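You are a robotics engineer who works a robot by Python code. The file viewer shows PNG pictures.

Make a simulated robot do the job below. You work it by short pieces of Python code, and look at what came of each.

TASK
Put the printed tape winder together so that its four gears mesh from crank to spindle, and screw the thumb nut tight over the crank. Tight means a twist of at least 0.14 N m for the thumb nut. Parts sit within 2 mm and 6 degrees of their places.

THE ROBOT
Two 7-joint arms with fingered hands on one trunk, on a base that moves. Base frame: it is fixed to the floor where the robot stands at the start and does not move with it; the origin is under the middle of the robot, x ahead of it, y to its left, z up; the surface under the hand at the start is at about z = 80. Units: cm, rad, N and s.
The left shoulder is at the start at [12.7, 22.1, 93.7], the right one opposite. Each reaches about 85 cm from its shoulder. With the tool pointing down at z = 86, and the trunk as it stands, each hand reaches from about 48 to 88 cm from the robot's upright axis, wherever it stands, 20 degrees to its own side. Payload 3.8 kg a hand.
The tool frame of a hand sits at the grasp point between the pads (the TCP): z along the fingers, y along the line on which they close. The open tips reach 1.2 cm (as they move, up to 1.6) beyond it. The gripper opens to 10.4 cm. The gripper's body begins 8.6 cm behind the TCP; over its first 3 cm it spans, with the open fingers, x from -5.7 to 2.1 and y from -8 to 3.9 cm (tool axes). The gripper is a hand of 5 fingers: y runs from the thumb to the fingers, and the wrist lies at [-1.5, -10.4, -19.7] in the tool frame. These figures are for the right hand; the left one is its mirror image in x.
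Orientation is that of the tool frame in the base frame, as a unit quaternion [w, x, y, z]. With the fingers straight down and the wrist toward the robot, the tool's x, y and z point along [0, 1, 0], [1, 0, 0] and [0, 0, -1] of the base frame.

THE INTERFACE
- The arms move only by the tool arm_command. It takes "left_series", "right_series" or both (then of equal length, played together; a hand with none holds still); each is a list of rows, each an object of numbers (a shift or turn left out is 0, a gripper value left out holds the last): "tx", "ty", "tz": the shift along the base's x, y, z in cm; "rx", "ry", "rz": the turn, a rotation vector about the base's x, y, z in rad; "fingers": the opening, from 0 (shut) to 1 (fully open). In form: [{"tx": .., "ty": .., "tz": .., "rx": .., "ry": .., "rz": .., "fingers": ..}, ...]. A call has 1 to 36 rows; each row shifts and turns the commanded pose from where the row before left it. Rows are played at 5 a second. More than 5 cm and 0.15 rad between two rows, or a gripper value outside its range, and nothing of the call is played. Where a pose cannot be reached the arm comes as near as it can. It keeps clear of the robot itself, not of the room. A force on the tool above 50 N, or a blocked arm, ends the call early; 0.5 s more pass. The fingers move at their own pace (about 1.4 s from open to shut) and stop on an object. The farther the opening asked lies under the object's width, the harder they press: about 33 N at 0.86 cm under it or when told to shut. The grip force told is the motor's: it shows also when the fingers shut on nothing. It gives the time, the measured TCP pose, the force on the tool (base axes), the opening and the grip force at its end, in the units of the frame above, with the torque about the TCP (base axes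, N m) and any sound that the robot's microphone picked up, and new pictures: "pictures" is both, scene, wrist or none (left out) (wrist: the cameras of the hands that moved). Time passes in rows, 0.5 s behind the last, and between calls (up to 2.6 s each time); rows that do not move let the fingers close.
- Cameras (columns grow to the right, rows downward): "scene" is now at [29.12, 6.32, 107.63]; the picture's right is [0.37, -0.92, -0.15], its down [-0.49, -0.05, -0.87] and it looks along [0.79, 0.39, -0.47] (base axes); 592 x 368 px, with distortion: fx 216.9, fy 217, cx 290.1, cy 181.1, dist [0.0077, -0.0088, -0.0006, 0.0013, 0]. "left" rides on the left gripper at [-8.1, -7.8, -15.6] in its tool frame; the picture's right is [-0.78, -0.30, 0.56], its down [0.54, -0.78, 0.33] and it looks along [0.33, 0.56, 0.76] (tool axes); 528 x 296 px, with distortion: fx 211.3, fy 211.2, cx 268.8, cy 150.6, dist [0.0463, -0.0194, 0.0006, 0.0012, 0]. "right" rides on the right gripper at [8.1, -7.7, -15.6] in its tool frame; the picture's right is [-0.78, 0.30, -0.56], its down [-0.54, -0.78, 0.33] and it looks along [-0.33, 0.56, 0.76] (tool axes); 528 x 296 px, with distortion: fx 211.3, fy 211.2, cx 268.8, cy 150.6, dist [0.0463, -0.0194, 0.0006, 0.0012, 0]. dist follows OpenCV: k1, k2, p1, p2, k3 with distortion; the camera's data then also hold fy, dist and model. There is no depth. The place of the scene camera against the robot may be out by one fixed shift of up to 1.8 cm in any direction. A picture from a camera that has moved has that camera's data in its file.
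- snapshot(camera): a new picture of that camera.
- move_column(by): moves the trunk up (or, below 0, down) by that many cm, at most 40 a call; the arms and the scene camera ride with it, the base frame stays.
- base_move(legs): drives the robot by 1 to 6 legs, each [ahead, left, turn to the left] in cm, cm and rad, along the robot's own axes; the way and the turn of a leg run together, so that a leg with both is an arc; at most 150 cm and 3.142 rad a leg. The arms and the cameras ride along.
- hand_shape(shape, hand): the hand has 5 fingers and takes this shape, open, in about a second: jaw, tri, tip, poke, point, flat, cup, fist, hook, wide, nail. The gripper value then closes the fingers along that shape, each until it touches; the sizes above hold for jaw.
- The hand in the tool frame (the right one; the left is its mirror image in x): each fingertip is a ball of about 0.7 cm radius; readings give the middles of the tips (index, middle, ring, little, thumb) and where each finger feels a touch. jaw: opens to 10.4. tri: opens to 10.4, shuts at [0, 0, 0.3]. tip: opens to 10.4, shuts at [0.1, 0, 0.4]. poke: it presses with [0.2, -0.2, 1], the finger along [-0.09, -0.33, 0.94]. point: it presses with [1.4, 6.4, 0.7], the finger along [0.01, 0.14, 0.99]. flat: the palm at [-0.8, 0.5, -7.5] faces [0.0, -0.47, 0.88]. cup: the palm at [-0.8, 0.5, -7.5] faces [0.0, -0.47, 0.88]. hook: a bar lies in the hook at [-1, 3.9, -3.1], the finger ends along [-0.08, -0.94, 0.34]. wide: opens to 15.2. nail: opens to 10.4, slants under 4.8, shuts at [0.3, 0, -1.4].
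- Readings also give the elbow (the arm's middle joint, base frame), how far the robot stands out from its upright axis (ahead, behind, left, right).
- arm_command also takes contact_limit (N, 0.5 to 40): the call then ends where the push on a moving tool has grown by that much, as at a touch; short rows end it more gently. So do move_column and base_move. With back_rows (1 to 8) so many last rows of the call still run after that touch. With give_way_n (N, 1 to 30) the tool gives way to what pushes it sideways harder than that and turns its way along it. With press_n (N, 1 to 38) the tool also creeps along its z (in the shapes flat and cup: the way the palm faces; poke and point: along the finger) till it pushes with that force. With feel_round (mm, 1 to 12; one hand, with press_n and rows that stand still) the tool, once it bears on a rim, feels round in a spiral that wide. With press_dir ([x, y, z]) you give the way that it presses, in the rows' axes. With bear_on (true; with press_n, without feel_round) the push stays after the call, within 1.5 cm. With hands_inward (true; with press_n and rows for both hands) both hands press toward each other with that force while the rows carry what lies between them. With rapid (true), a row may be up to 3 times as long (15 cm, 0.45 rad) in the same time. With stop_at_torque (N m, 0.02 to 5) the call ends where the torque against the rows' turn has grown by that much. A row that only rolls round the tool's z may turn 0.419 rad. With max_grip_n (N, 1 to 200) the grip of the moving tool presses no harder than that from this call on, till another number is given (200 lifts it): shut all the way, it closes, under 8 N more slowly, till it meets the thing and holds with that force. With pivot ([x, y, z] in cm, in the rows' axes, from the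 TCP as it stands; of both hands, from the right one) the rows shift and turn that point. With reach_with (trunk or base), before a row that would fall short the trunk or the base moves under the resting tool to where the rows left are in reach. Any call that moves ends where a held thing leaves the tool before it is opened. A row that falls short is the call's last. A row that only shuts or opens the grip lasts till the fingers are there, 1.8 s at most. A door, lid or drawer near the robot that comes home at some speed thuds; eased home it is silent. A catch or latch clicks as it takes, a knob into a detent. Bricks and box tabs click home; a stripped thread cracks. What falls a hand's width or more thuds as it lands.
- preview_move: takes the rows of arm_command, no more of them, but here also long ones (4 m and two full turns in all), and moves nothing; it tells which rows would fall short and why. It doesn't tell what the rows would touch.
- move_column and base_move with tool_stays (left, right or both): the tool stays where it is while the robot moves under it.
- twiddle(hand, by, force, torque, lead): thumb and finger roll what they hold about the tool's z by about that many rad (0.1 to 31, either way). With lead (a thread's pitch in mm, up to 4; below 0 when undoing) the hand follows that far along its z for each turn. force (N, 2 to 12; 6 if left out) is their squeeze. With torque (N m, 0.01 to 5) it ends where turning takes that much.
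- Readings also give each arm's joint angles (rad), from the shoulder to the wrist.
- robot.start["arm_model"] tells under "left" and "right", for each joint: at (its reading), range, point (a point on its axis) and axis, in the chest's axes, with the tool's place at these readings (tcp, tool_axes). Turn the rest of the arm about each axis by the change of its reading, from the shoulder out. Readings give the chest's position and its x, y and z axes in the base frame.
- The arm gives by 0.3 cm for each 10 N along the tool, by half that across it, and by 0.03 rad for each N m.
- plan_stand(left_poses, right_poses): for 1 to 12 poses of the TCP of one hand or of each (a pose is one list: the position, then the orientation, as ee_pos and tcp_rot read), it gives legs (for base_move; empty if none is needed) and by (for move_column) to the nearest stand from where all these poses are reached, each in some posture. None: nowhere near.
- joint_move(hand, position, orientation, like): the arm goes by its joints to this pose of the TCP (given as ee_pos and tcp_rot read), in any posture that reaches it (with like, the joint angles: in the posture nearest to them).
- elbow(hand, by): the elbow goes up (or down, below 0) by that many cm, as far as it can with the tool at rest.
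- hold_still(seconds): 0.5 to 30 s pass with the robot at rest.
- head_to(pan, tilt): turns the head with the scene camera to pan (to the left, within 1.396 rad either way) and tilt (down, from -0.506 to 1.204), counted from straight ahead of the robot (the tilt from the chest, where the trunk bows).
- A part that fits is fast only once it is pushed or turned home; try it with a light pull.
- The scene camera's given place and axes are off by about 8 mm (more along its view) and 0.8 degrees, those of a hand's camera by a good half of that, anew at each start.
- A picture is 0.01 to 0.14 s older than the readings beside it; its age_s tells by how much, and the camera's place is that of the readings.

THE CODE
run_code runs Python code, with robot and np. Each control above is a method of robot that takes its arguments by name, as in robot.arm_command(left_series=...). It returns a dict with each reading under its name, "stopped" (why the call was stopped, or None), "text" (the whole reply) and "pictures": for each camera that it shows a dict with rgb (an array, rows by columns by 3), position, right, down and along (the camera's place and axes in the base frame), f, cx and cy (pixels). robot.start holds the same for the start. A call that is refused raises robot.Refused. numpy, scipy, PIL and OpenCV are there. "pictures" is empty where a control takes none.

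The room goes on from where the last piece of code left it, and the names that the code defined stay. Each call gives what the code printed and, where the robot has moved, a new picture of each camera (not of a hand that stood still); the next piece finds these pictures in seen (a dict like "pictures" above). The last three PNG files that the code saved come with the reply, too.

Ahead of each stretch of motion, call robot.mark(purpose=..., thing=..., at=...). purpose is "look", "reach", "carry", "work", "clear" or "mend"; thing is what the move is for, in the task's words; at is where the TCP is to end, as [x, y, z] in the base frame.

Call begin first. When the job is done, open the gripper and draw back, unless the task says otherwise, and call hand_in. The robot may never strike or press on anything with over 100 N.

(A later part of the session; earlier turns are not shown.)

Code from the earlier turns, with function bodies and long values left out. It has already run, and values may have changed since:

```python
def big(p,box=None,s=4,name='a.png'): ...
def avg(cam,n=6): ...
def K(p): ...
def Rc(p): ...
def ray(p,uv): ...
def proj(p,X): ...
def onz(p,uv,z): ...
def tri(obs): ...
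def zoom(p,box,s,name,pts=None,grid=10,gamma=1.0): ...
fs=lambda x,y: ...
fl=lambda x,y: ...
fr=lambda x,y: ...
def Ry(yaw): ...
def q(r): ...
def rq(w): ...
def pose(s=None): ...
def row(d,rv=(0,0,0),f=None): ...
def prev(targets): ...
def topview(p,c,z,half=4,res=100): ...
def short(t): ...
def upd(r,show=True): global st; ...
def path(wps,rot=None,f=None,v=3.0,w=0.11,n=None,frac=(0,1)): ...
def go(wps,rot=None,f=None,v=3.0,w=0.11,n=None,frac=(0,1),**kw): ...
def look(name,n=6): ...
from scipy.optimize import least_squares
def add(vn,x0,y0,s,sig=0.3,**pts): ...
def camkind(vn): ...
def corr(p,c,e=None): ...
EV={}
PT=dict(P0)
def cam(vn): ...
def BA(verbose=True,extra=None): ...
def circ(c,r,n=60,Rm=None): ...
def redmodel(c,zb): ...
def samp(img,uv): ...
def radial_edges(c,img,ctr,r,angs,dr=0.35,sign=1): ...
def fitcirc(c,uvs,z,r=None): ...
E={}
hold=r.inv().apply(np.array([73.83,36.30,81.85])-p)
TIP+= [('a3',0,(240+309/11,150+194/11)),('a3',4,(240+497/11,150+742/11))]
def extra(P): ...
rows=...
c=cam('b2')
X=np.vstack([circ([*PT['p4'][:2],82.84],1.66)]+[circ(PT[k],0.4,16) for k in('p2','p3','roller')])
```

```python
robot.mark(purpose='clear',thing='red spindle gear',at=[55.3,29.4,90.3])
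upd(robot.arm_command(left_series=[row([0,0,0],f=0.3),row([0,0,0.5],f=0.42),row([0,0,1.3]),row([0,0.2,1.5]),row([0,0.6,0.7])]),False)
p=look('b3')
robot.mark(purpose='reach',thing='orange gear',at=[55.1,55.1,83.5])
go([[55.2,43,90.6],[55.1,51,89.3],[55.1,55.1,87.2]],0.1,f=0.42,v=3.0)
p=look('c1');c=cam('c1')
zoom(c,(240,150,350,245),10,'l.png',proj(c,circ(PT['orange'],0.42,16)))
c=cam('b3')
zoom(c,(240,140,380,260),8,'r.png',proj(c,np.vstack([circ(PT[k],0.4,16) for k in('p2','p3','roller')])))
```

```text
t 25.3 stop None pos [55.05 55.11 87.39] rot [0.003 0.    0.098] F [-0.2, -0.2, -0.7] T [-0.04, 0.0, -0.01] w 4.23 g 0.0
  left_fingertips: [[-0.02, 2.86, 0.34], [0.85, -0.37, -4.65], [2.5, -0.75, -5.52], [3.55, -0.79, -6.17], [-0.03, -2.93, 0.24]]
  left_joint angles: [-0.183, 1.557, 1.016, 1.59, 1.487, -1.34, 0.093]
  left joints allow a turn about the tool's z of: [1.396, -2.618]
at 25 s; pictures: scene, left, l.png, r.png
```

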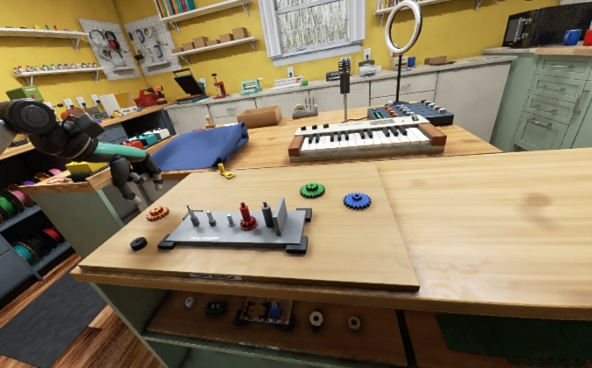

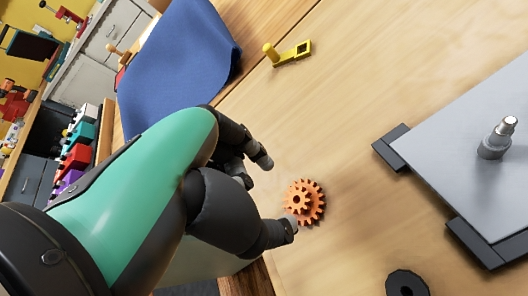

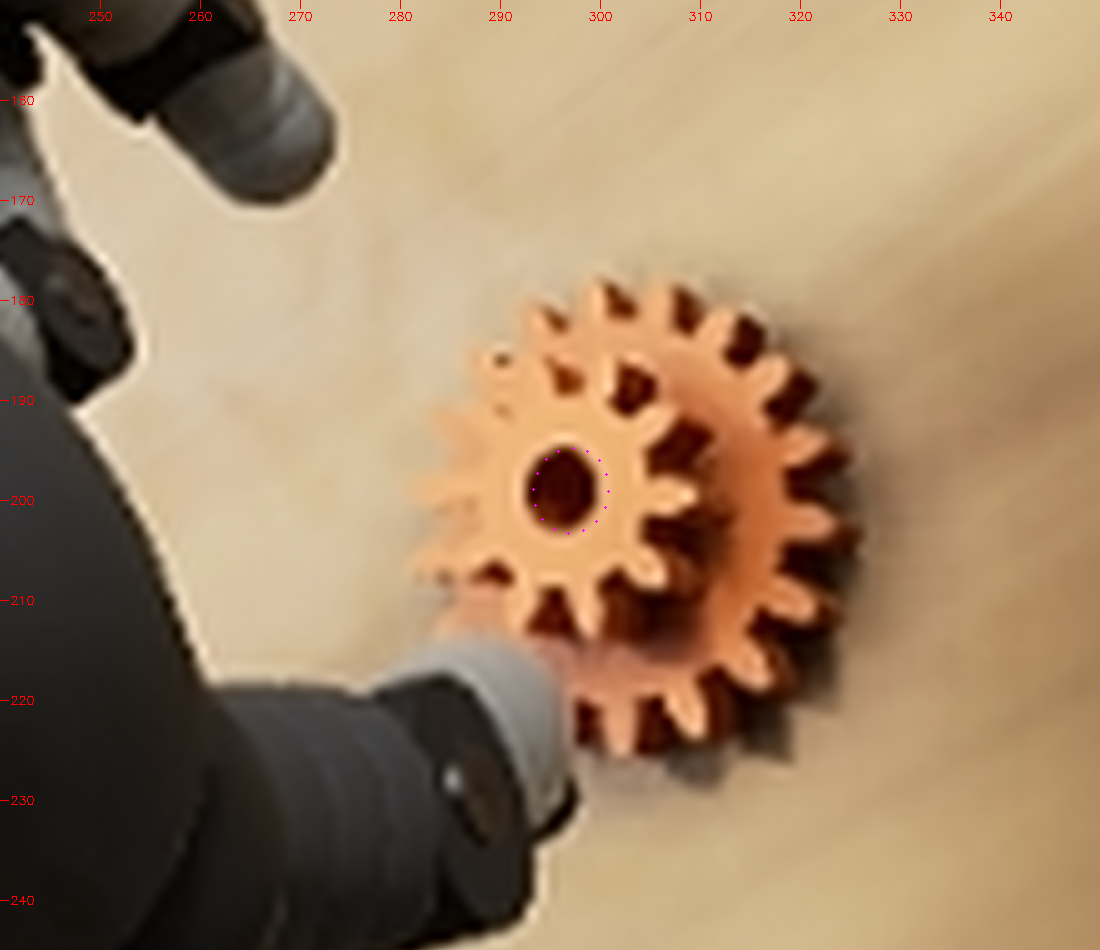

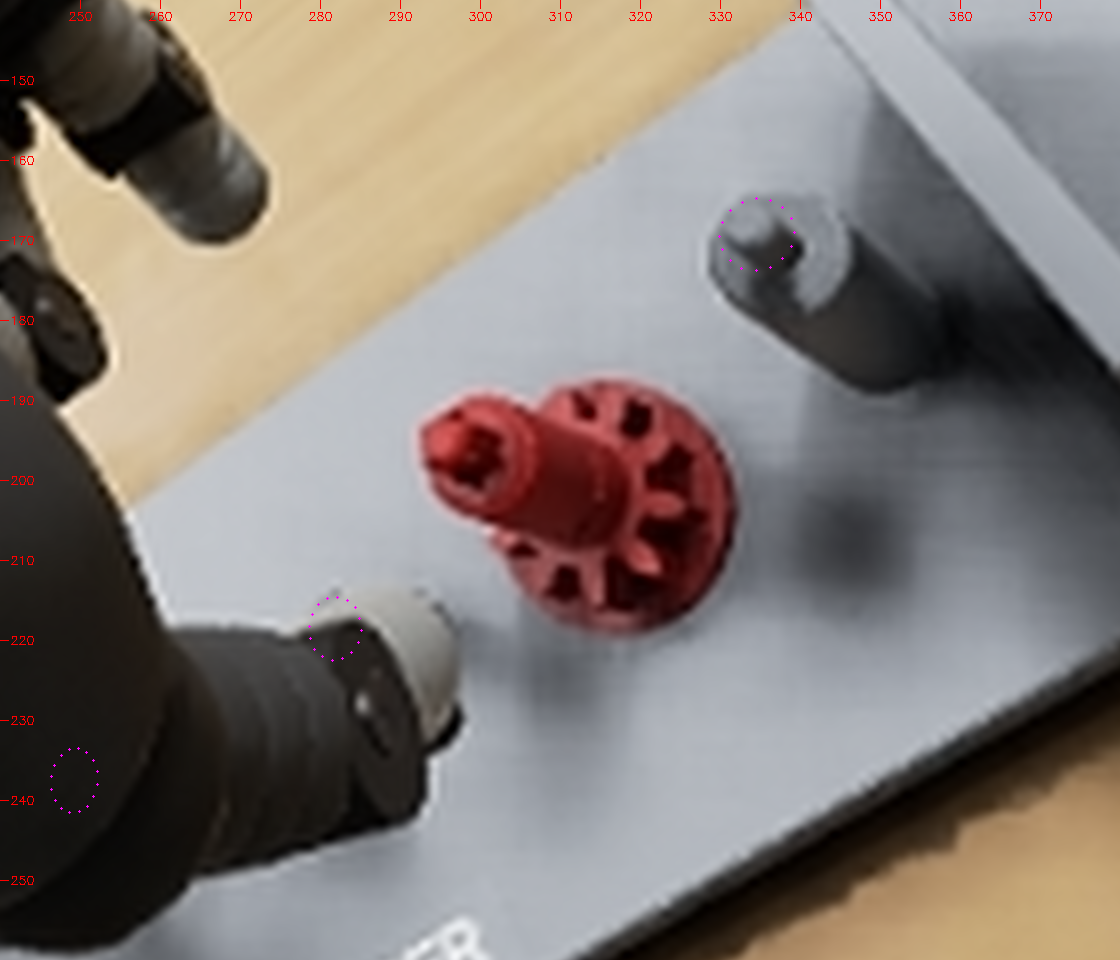

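```python
def px(x0,y0,s,pts): return np.array([(x0+x/s,y0+y/s) for x,y in pts])
def fitteeth(c,uvs,N,ctr=None,z=None,r=None):
    z0=z if z is not None else ctr[2]
    X=np.array([onz(c,u,z0) for u in uvs]);c0=fitcirc(c,uvs,z0)[0] if ctr is None else ctr
    a=np.arctan2(X[:,1]-c0[1],X[:,0]-c0[0]);ph=np.angle(np.exp(1j*N*a).sum())/N;k=np.round((a-ph)/(2*np.pi/N))
    def m(x):
        t=x[4]+k*2*np.pi/N;return np.c_[x[0]+x[3]*np.cos(t),x[1]+x[3]*np.sin(t),np.full(len(t),x[2])]
    def res(x):
        e=[(proj(c,m(x))-uvs).ravel()]
        if ctr is not None:e.append((x[:2]-ctr[:2])*1000)
        if z is not None:e.append([(x[2]-z)*1000])
        if r is not None:e.append([(x[3]-r)*1000])
        return np.concatenate(e)
    so=least_squares(res,[c0[0],c0[1],z0,(N+2)*0.125,ph]);return so.x,np.sqrt(np.mean(so.fun**2))
add('c1',240,150,10,orange=(561,488))
add('b3',240,140,8,roller=(750,220),red4=(443,440))
add('b2',230,140,8,roller=(621,134),red4=(281,389))
c=cam('c1')
zoom(c,(455,100,528,175),12,'l.png',proj(c,[PT['p1']]))
zoom(c,(250,30,325,80),14,'r.png',proj(c,[PT['crankhole'],PT['knob']]))
zoom(c,(370,200,528,296),8,'s.png',proj(c,[PT['nut'],PT['cFL']]))
h=onz(c,px(240,150,10,[(561,488)])[0],83.48);print(h)
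pin=px(240,150,10,[(696,494),(668,584),(592,636),(514,626),(675,405),(612,354)])
whl=px(240,150,10,[(836,523),(816,613),(769,684),(700,738),(621,756),(829,432),(786,358),(731,305),(665,280),(595,279),(532,300),(412,492),(413,568)])
print(fitteeth(c,pin,10,h),fitteeth(c,whl,18,h-[0,0,1]),fitteeth(c,whl,17,h-[0,0,1]),sep='\n')
c=cam('b3');print(fitteeth(c,px(240,140,8,[(683,503),(659,574),(598,608),(676,427),(612,385)]),10,np.r_[PT['p4'][:2],84]))
```

```text
[54.80663202 55.11399068 83.48      ]
(array([54.80663204, 55.11399067, 83.43594162,  1.44836988, -0.09352845]), np.float64(0.11453547524482655))
(array([54.80662632, 55.11399507, 82.4100408 ,  2.44753068,  0.08545837]), np.float64(0.24813047355059767))
(array([54.80674651, 55.11390254, 82.29897387,  2.42950709,  0.1700164 ]), np.float64(1.2367884435758536))
(array([54.89364391, 29.23333697, 84.44469297,  1.51770316, -0.11902019]), np.float64(0.3983135840334113))
at 25 s; pictures: l.png, r.png, s.png
```

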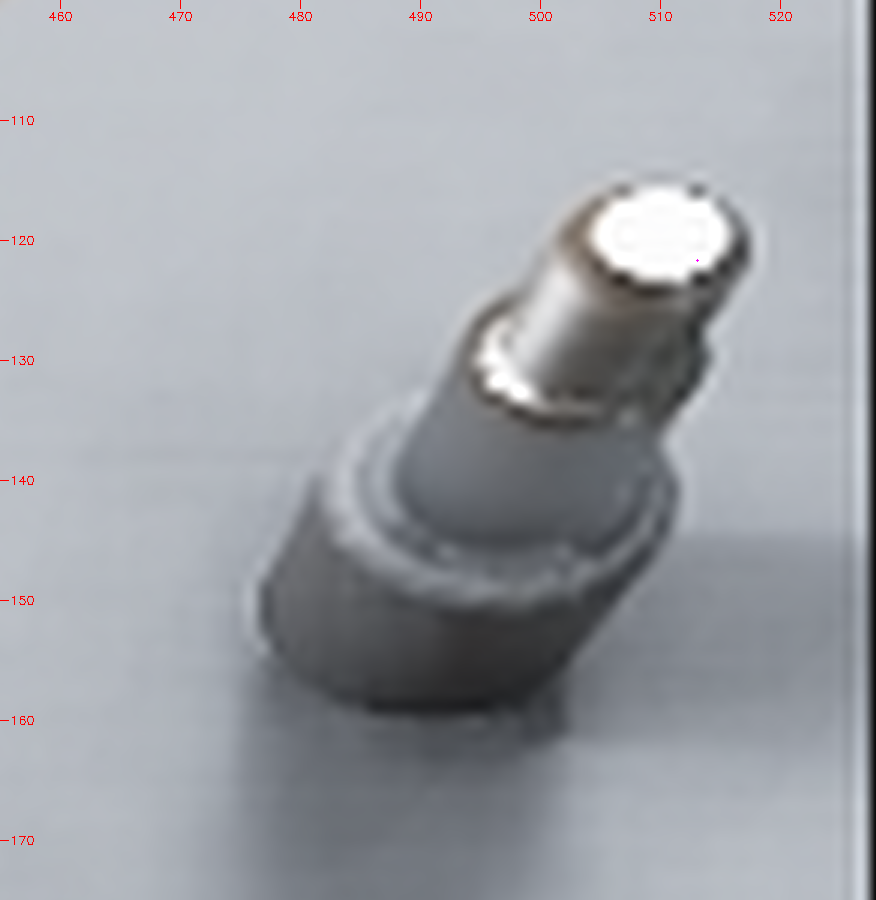

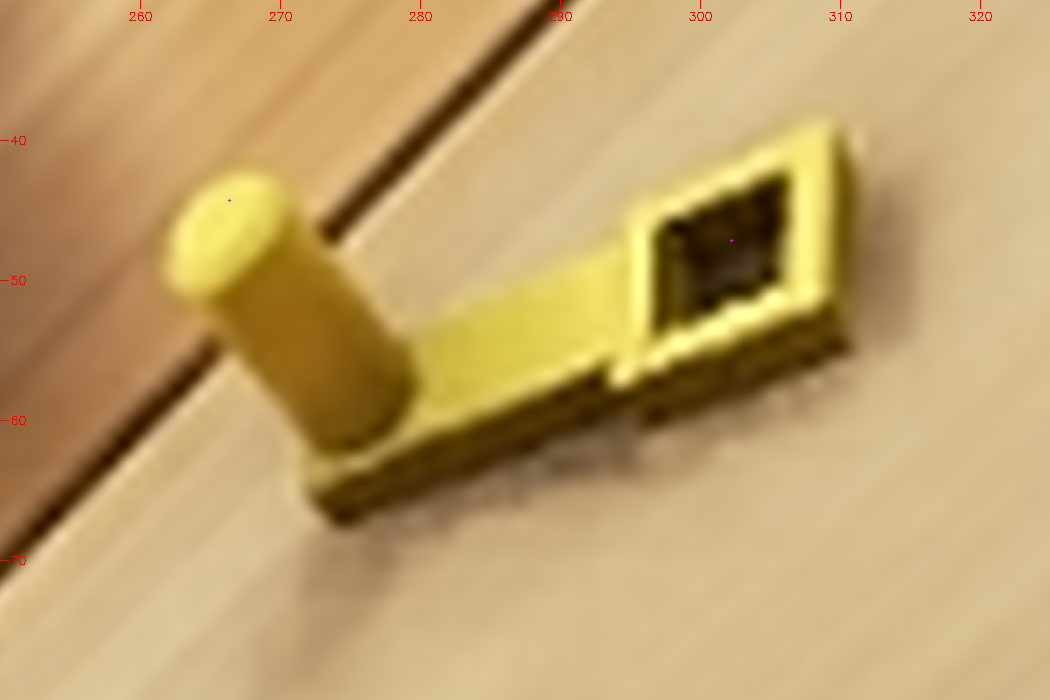

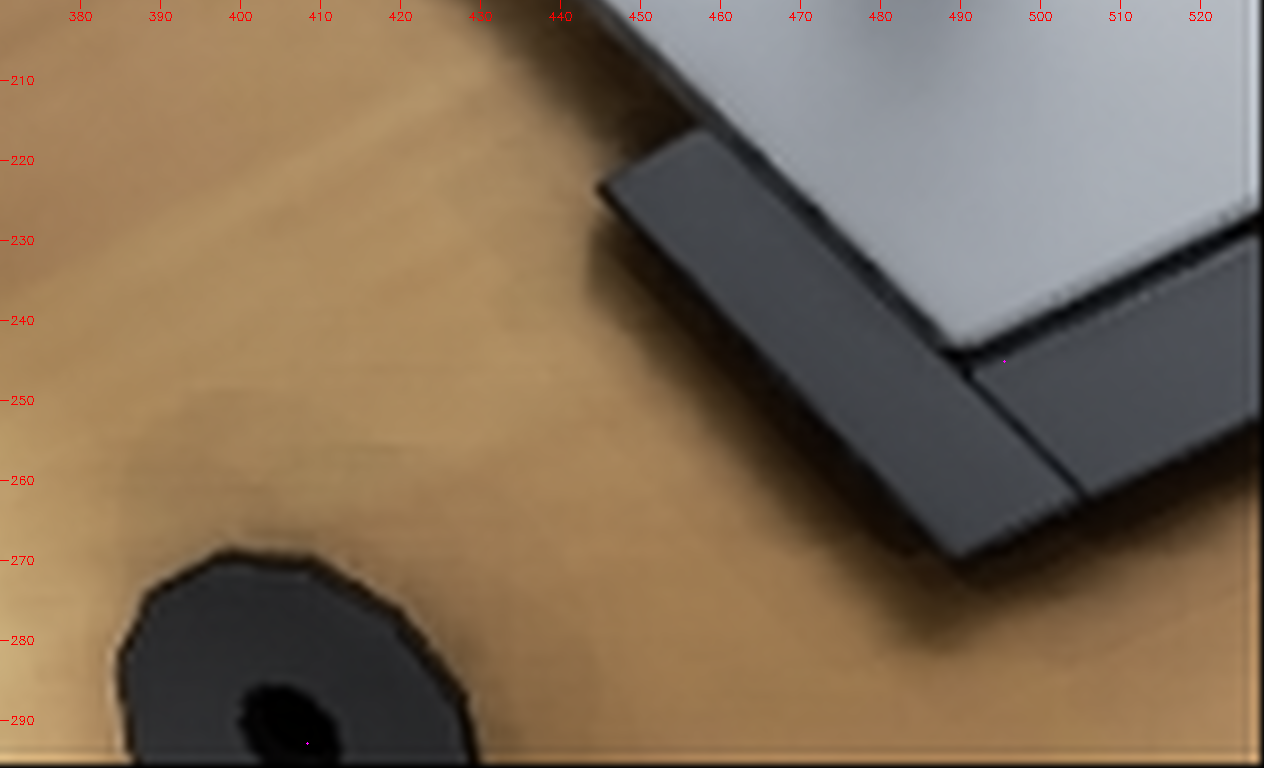

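```python
add('c1',455,100,12,p1=(660,233))
add('c1',250,30,14,crankhole=(718,253),knob=(227,236))
add('c1',370,200,8,0.4,cFL=(955,349),nut=(291,729))
def extra(P):
    u=(P['p4']-P['p1'])[:2];u=u/np.linalg.norm(u);n=np.array([-u[1],u[0]])
    return np.r_[(P['p4b']-P['p4'])[:2]/0.02,(P['red4']-P['p4'])[:2]/0.06,(P['p4b'][2]-P['cFR'][2])/0.1,[(P[k]-P['p1'])[:2]@n/0.02 for k in('p2','p3')],(P['green'][2]-P['orange'][2])/0.02,(P['red4'][2]-P['red2'][2]-1.22)/0.06]
BA(extra=extra)
for a,b in(('p1','p2'),('p2','p3'),('p3','p4')):print(np.linalg.norm((PT[a]-PT[b])[:2]))
def gearpts(ctr,N,ph,Rm=None,rt=None):
    rt=rt or (N+2)*0.125-0.03;rr=N*0.125-0.3;P=[]
    for k in range(N):
        a=ph+k*2*np.pi/N;u=np.array([np.cos(a),np.sin(a),0]);v=np.array([-u[1],u[0],0])
        for r_,w in((rr,.15),((rr+rt)/2,.15),(rt,.06)):P+=[r_*u+w*v,r_*u-w*v]
    P=np.array(P);return (P if Rm is None else Rm.apply(P))+np.array(ctr)
c=cam('c1');h=onz(c,px(240,150,10,[(561,488)])[0],PT['orange'][2]);print(h)
print(fitteeth(c,pin,10,h),fitteeth(c,whl,18,h-[0,0,1]),sep='\n')
c=cam('b3');zoom(c,(290,180,340,225),20,'l.png',proj(c,gearpts([*PT['p4'][:2],PT['cFR'][2]+1.2],10,-0.1)),gamma=0.7)
c=cam('b2');zoom(c,(270,175,320,225),20,'r.png',proj(c,gearpts([*PT['p4'][:2],PT['cFR'][2]+1.2],10,-0.1)),gamma=0.7)
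```

```text
cost 37.185739270426915 136
L [-0.2657  0.1949  0.3847 -0.0026  0.0047 -0.001 ] [0.062 0.071 0.213 0.002 0.002 0.002]
S [-0.0998 -0.4195 -0.1936 -0.001  -0.0035 -0.0008] [0.157 0.208 0.21  0.004 0.003 0.003]
R [ 0.2973  0.0093 -0.1922 -0.0037 -0.001   0.0039] [0.231 0.212 0.209 0.004 0.004 0.004]
a1 [ 0.0114 -0.0208  0.0205  0.0003  0.0006  0.0001]
a2 [ 0.0065 -0.0262 -0.0017 -0.     -0.0002  0.0005]
a3 [ 0.0163  0.0061  0.0119 -0.      0.      0.    ]
b1 [ 0.068   0.0538 -0.0492  0.0007 -0.     -0.0001]
b2 [-0.0167  0.009  -0.0083 -0.     -0.     -0.    ]
b3 [-0.0601  0.0075 -0.0194  0.0002  0.0002 -0.0005]
c1 [-0.0299 -0.0377  0.0214 -0.0003 -0.0005 -0.0007]
l0 [ 0.0073  0.0148  0.0123 -0.0008 -0.0002  0.0007]
r0 [-0.0005 -0.0027  0.0051 -0.0001 -0.0001  0.0003]
s0 [-0.0019 -0.001   0.001   0.0001  0.     -0.    ]
s1 [ 0.002   0.0011  0.0001 -0.0001 -0.     -0.    ]
blue [67.25 11.02 83.33] [0.13 0.12 0.22] maxerr 0.1
cBR [61.39 19.97 82.71] [0.11 0.11 0.19] maxerr 0.6
cFL [47.53 43.68 82.71] [0.1  0.11 0.19] maxerr 0.5
cFR [52.65 18.21 82.72] [0.1  0.11 0.19] maxerr 0.7
crankhole [74.61 48.15 82.45] [0.12 0.12 0.2 ] maxerr 0.4
green [69.95 21.27 83.49] [0.1  0.11 0.19] maxerr 0.2
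kBR [62.59 19.13 82.62] [0.12 0.11 0.22] maxerr 0.3
knob [76.16 52.03 85.06] [0.34 0.14 0.28] maxerr 1.0
nut [45.98 49.46 82.88] [0.1  0.12 0.21] maxerr 0.1
orange [54.8  55.09 83.49] [0.1  0.12 0.19] maxerr 0.3
p1 [52.68 40.45 87.9 ] [0.1  0.11 0.19] maxerr 0.5
p1b [52.57 40.36 83.15] [0.18 0.19 0.29] maxerr 0.2
p2 [53.45 36.73 86.11] [0.1  0.11 0.2 ] maxerr 0.2
p3 [54.26 32.74 85.22] [0.1  0.11 0.2 ] maxerr 0.2
p4 [54.96 29.28 84.78] [0.1  0.11 0.2 ] maxerr 0.2
p4b [54.96 29.28 82.77] [0.1  0.11 0.2 ] maxerr 1.0
red [79.78 29.58 86.98] [0.38 0.14 0.33] maxerr 0.2
red2 [74.52 36.46 86.71] [0.11 0.13 0.2 ] maxerr 0.3
red4 [54.94 29.3  87.94] [0.1  0.11 0.2 ] maxerr 0.1
roller [55.77 25.09 87.92] [0.1  0.1  0.19] maxerr 0.5
wallB [59.   23.73 87.02] [0.11 0.11 0.2 ] maxerr 0.3
wallF [53.25 22.59 87.02] [0.1  0.11 0.19] maxerr 0.3
wallF2 [53.35 21.88 87.02] [0.1  0.11 0.19] maxerr 0.3
tip 0 [0.8 0.3] [-2.8  1.5]
tip 4 [-1.4  1.8] [-6.  2.]
tip 0 [ 0.5 -0.6] [-3.2  0.6]
tip 4 [-0.2 -1.5] [-4.8 -1.1]
3.794582443871145
4.06928139602786
3.5315006318791258
[54.78604556 55.08904231 83.49290243]
(array([54.78604557, 55.08904231, 83.44700221,  1.45022288, -0.09600342]), np.float64(0.11453331689742839))
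(array([54.7860403 , 55.08904639, 82.42859734,  2.45103934,  0.08308661]), np.float64(0.23954295973555495))
at 25 s; pictures: l.png, r.png
```

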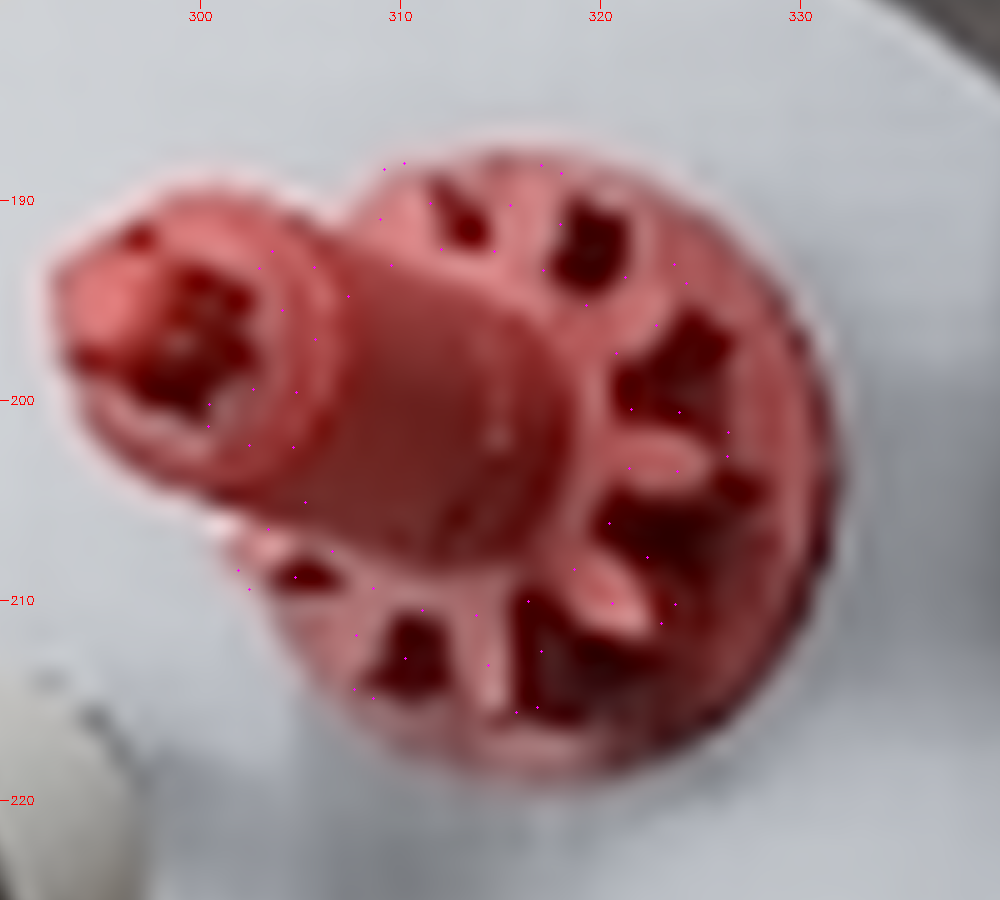

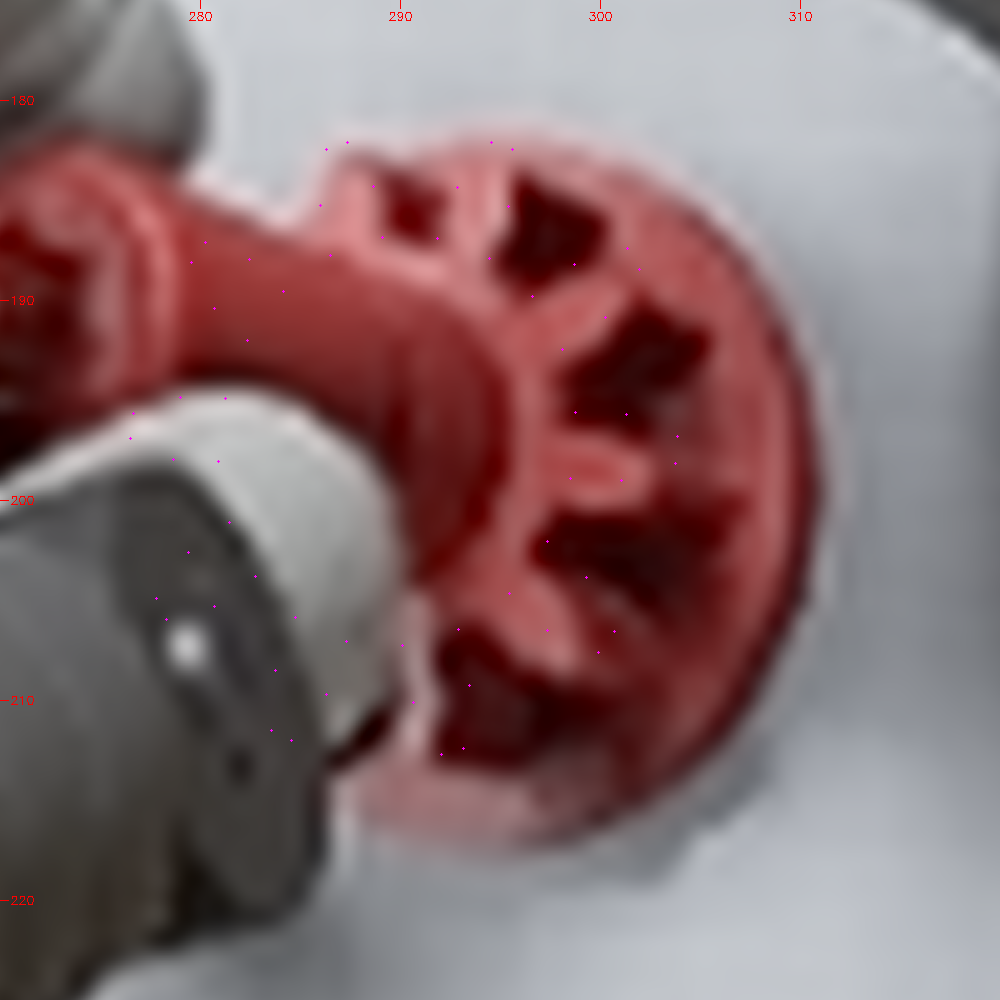

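```python
ctr4=np.r_[PT['p4'][:2],84]
print(fitteeth(cam('b2'),px(270,175,20,[(655,476),(574,667),(415,765),(625,280),(480,160),(345,160)]),10,z=84.1))
print(fitteeth(cam('b3'),px(290,180,20,[(710,465),(648,630),(492,712),(670,295),(535,180),(400,180),(230,555)]),10,z=84.1))
c=cam('a4');x=fitcirc(c,E['a4'],81.7,1.66)[0];print('red in hand',c['rot'].inv().apply(np.r_[x[:2],81.7]-c['tcp']))
yaw=0.218
T=np.array([54.786,55.089,0])-Ry(yaw).apply([-0.05,-0.28,0]);T[2]=83.62;T[:2]-=EV['c1'][:2];print(T)
robot.mark(purpose='reach',thing='orange gear',at=T.tolist())
go([T+[0,0,1.5],T],yaw,f=0.42,v=1.2,frac=(0,0.7))
p=look('c2');c=cam('c2')
zoom(c,(235,140,335,240),10,'l.png',proj(c,np.vstack([circ(PT['orange'],0.42,16),gearpts(PT['orange'],10,-0.096),gearpts(PT['orange']-[0,0,1.04],18,0.083)])))
```

```text
(array([54.88025577, 29.30329545, 84.1       ,  1.44822895, -0.1494108 ]), np.float64(0.3126272596663274))
(array([54.91377028, 29.29414941, 84.1       ,  1.42461656, -0.15757725]), np.float64(0.3062279393135565))
red in hand [-0.11882898 -0.35153887  3.52      ]
[55.07843523 55.23606256 83.62      ]
t 27.0 stop None pos [55.13 55.27 83.75] rot [ 0.001 -0.004  0.217] F [-0.5, 0.3, 0.5] T [-0.02, 0.0, 0.01] w 4.23 g 0.0
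  left_fingertips: [[-0.02, 2.86, 0.34], [0.85, -0.37, -4.65], [2.5, -0.75, -5.52], [3.55, -0.79, -6.17], [-0.03, -2.93, 0.24]]
  left_joint angles: [-0.211, 1.496, 0.967, 1.674, 1.368, -1.283, 0.253]
  left joints allow a turn about the tool's z of: [1.745, -2.618]
at 27 s; pictures: scene, left, l.png
```

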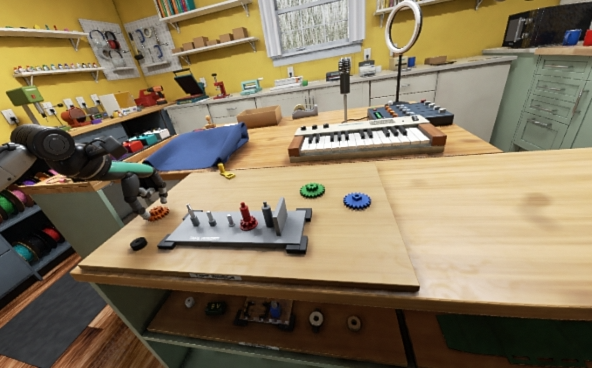

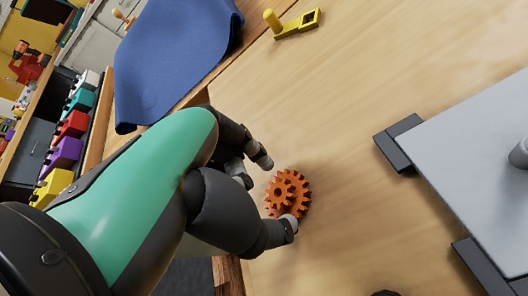

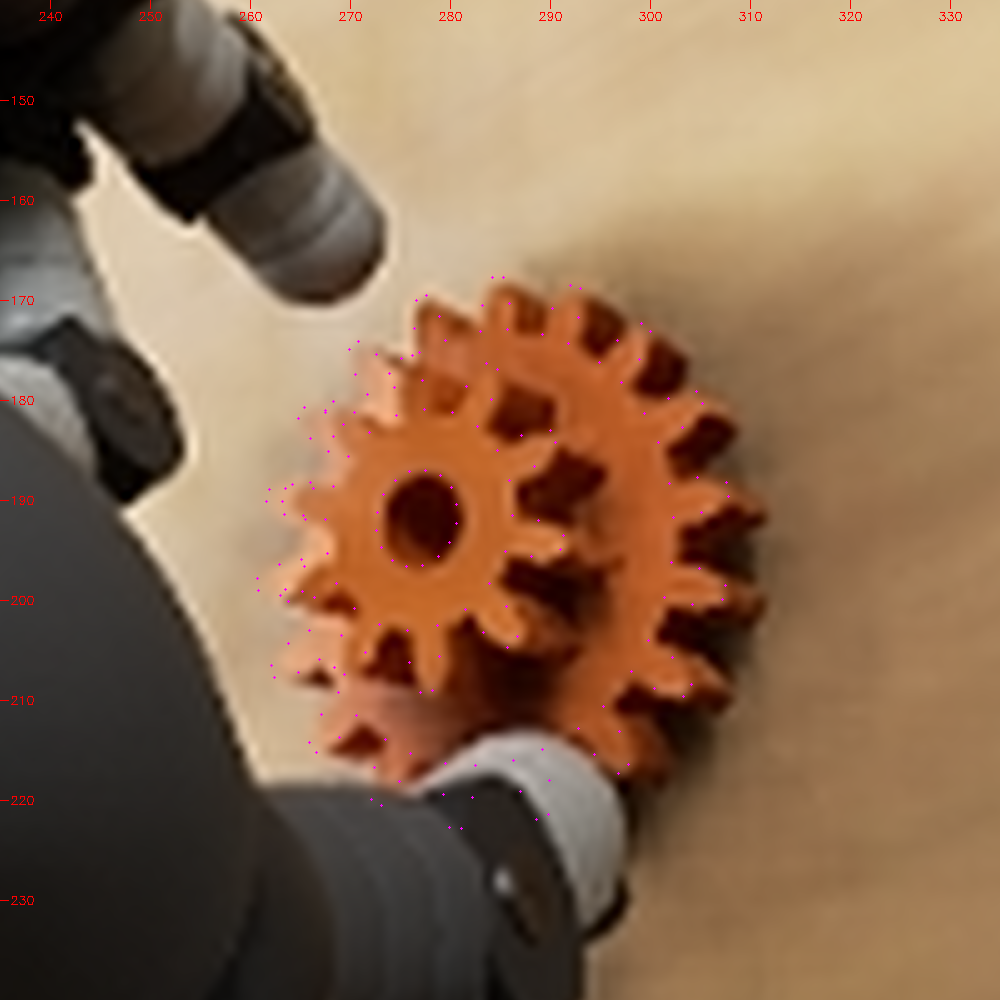

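```python
upd(robot.arm_command(left_series=[row([-0.04,-0.04,-0.2],f=0.34),row([0,0,-0.15],f=0.34),row([0,0,0],f=0.0)],max_grip_n=14))
p=look('c3');c=cam('c3')
zoom(c,(235,140,335,240),10,'l.png',proj(c,np.vstack([circ(PT['orange'],0.42,16),gearpts(PT['orange'],10,-0.096),gearpts(PT['orange']-[0,0,1.04],18,0.083)])))
```

```text
t 28.9 stop None pos [54.99 55.26 83.33] rot [ 0.001 -0.004  0.217] F [0.4, 0.2, 0.2] T [-0.02, 0.04, -0.02] w 2.32 g 6.5
  left_fingertips: [[-0.1, 1.67, 0.37], [0.82, -0.46, -5.38], [2.54, -0.74, -6.2], [3.63, -0.71, -6.73], [0.04, -2.08, 0.34]]
  left_touch: [[-0.15, 1.31, 0.41], -, -, -, [-0.05, -1.47, 0.23]]
  left_joint angles: [-0.213, 1.491, 0.963, 1.677, 1.363, -1.278, 0.253]
  left joints allow a turn about the tool's z of: [1.745, -2.618]
at 29 s; pictures: scene, left, l.png
```

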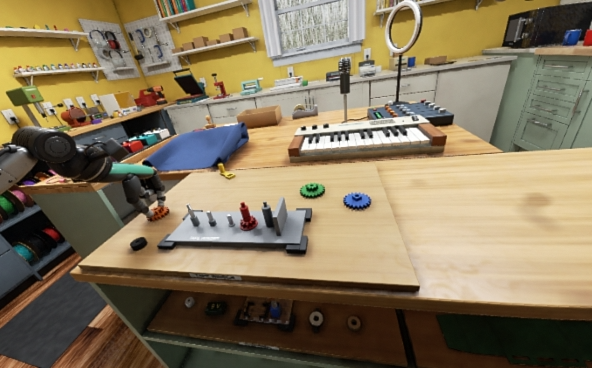

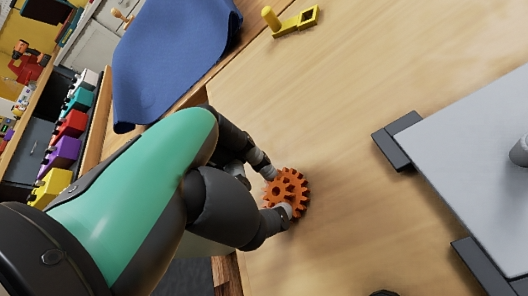

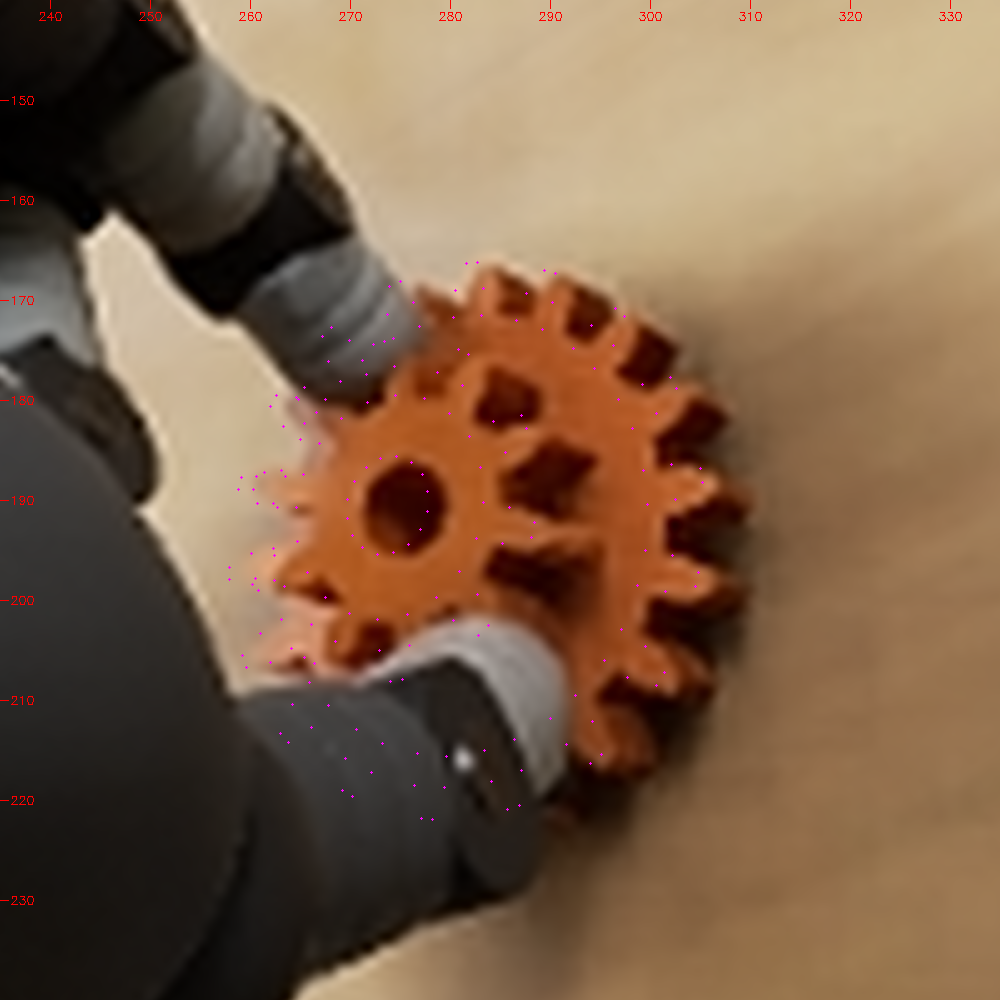

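```python
c=cam('c3');h=onz(c,(235+405/10,140+507/10),83.49);hold=c['rot'].inv().apply(h-c['tcp']);print(h,hold)
yaw=0.01
T=PT['p3']-Ry(yaw).apply(hold);T[2]=88.9;print(T)
robot.mark(purpose='carry',thing='orange gear',at=[T[0],T[1],84.9])
go([[55,55.0,85],[55.2,50,89.6],[55.2,41,91],[T[0]+0.1,T[1]+1.5,90.3],T],yaw,v=2.6)
p=look('d1');c=cam('d1')
hh=c['tcp']+c['rot'].apply(hold)
zoom(c,(235,130,365,250),9,'l.png',proj(c,np.vstack([circ(hh,0.42,16),gearpts(hh-[0,0,1.04],18,-0.125),circ(PT['red4'],0.3,12),circ(PT['roller'],0.3,12)])))
```

```text
[54.72732867 54.91284423 83.49      ] [-0.28232872 -0.33053324 -0.16171466]
[54.58753154 33.02710597 88.9       ]
t 32.5 stop None pos [54.71 33.04 88.79] rot [0.003 0.006 0.008] F [-1.0, 0.3, -0.3] T [0.02, -0.01, 0.01] w 2.29 g 6.0
  left_fingertips: [[-0.03, 1.65, 0.36], [0.82, -0.19, -5.87], [2.53, -0.49, -6.55], [3.69, -0.51, -6.95], [0.04, -2.08, 0.34]]
  left_touch: [[-0.02, 1.24, 0.36], -, -, -, [-0.13, -1.53, 0.34]]
  left_joint angles: [-0.157, 1.773, 0.984, 2.049, 1.504, -1.335, 0.67]
  left joints allow a turn about the tool's z of: [2.618, -2.269]
at 33 s; pictures: scene, left, l.png
```

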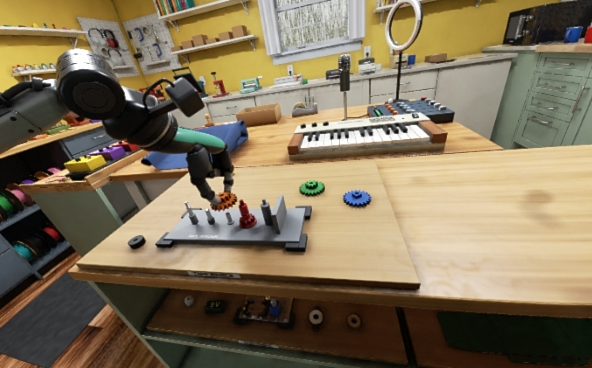

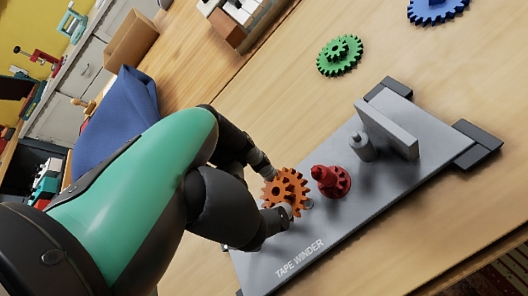

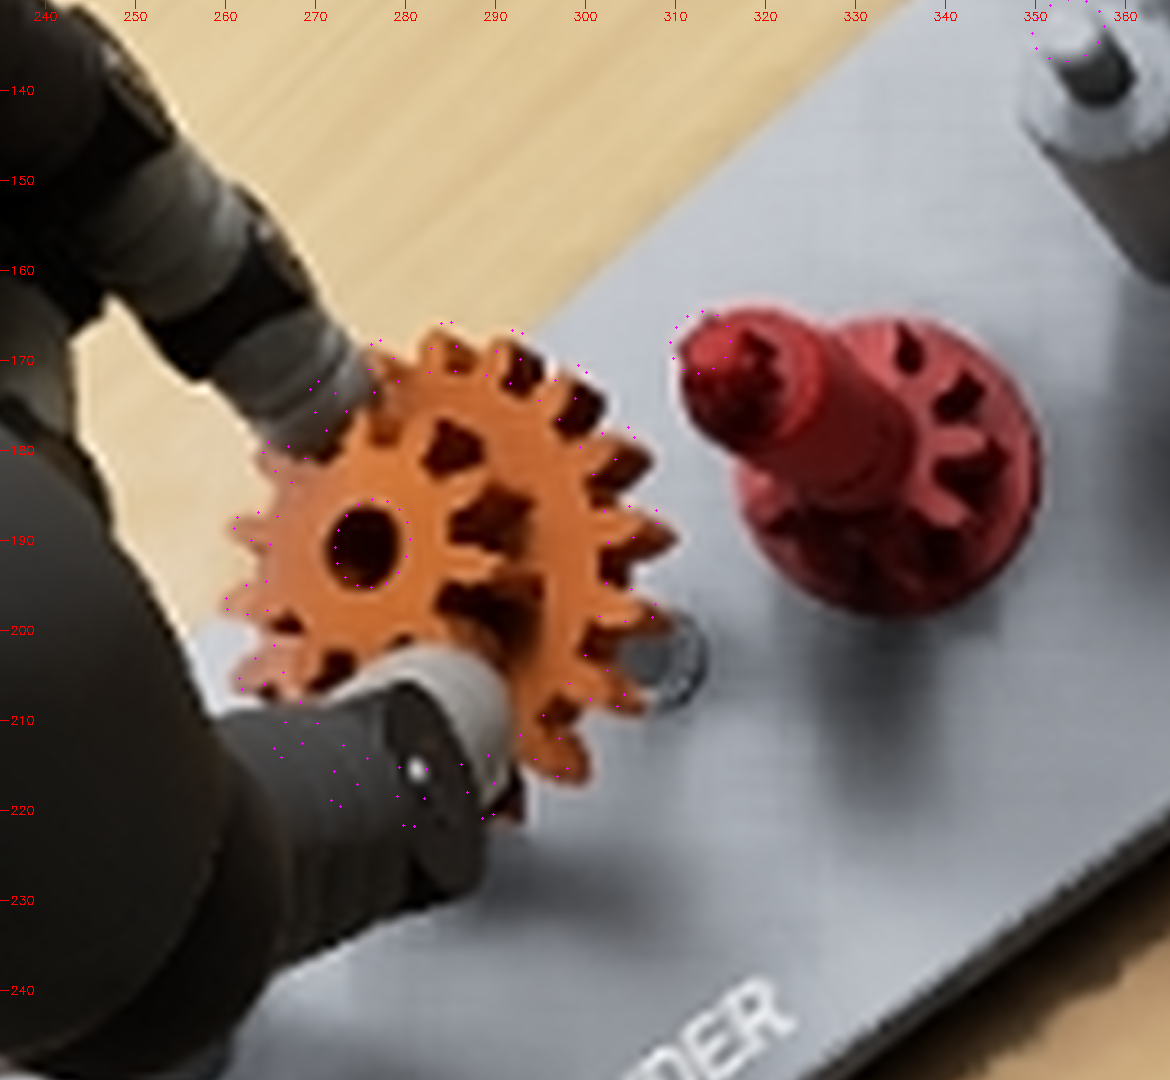

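```python
c=cam('d1')
zoom(c,(310,25,430,125),10,'l.png',proj(c,[PT[k] for k in('green','cBR','kBR','wallB')]))
zoom(c,(340,100,510,185),8,'r.png',proj(c,[PT[k] for k in('cFR','wallF','wallF2','roller')]))
zoom(c,(290,155,355,215),16,'s.png',proj(c,np.vstack([circ([*PT['p3'][:2],PT['cFR'][2]+z],0.6,24) for z in (0,0.3)]+[circ([*PT['p4'][:2],PT['cFR'][2]+0.1],1.66,60)])))
```

```text
at 33 s; pictures: l.png, r.png, s.png
```

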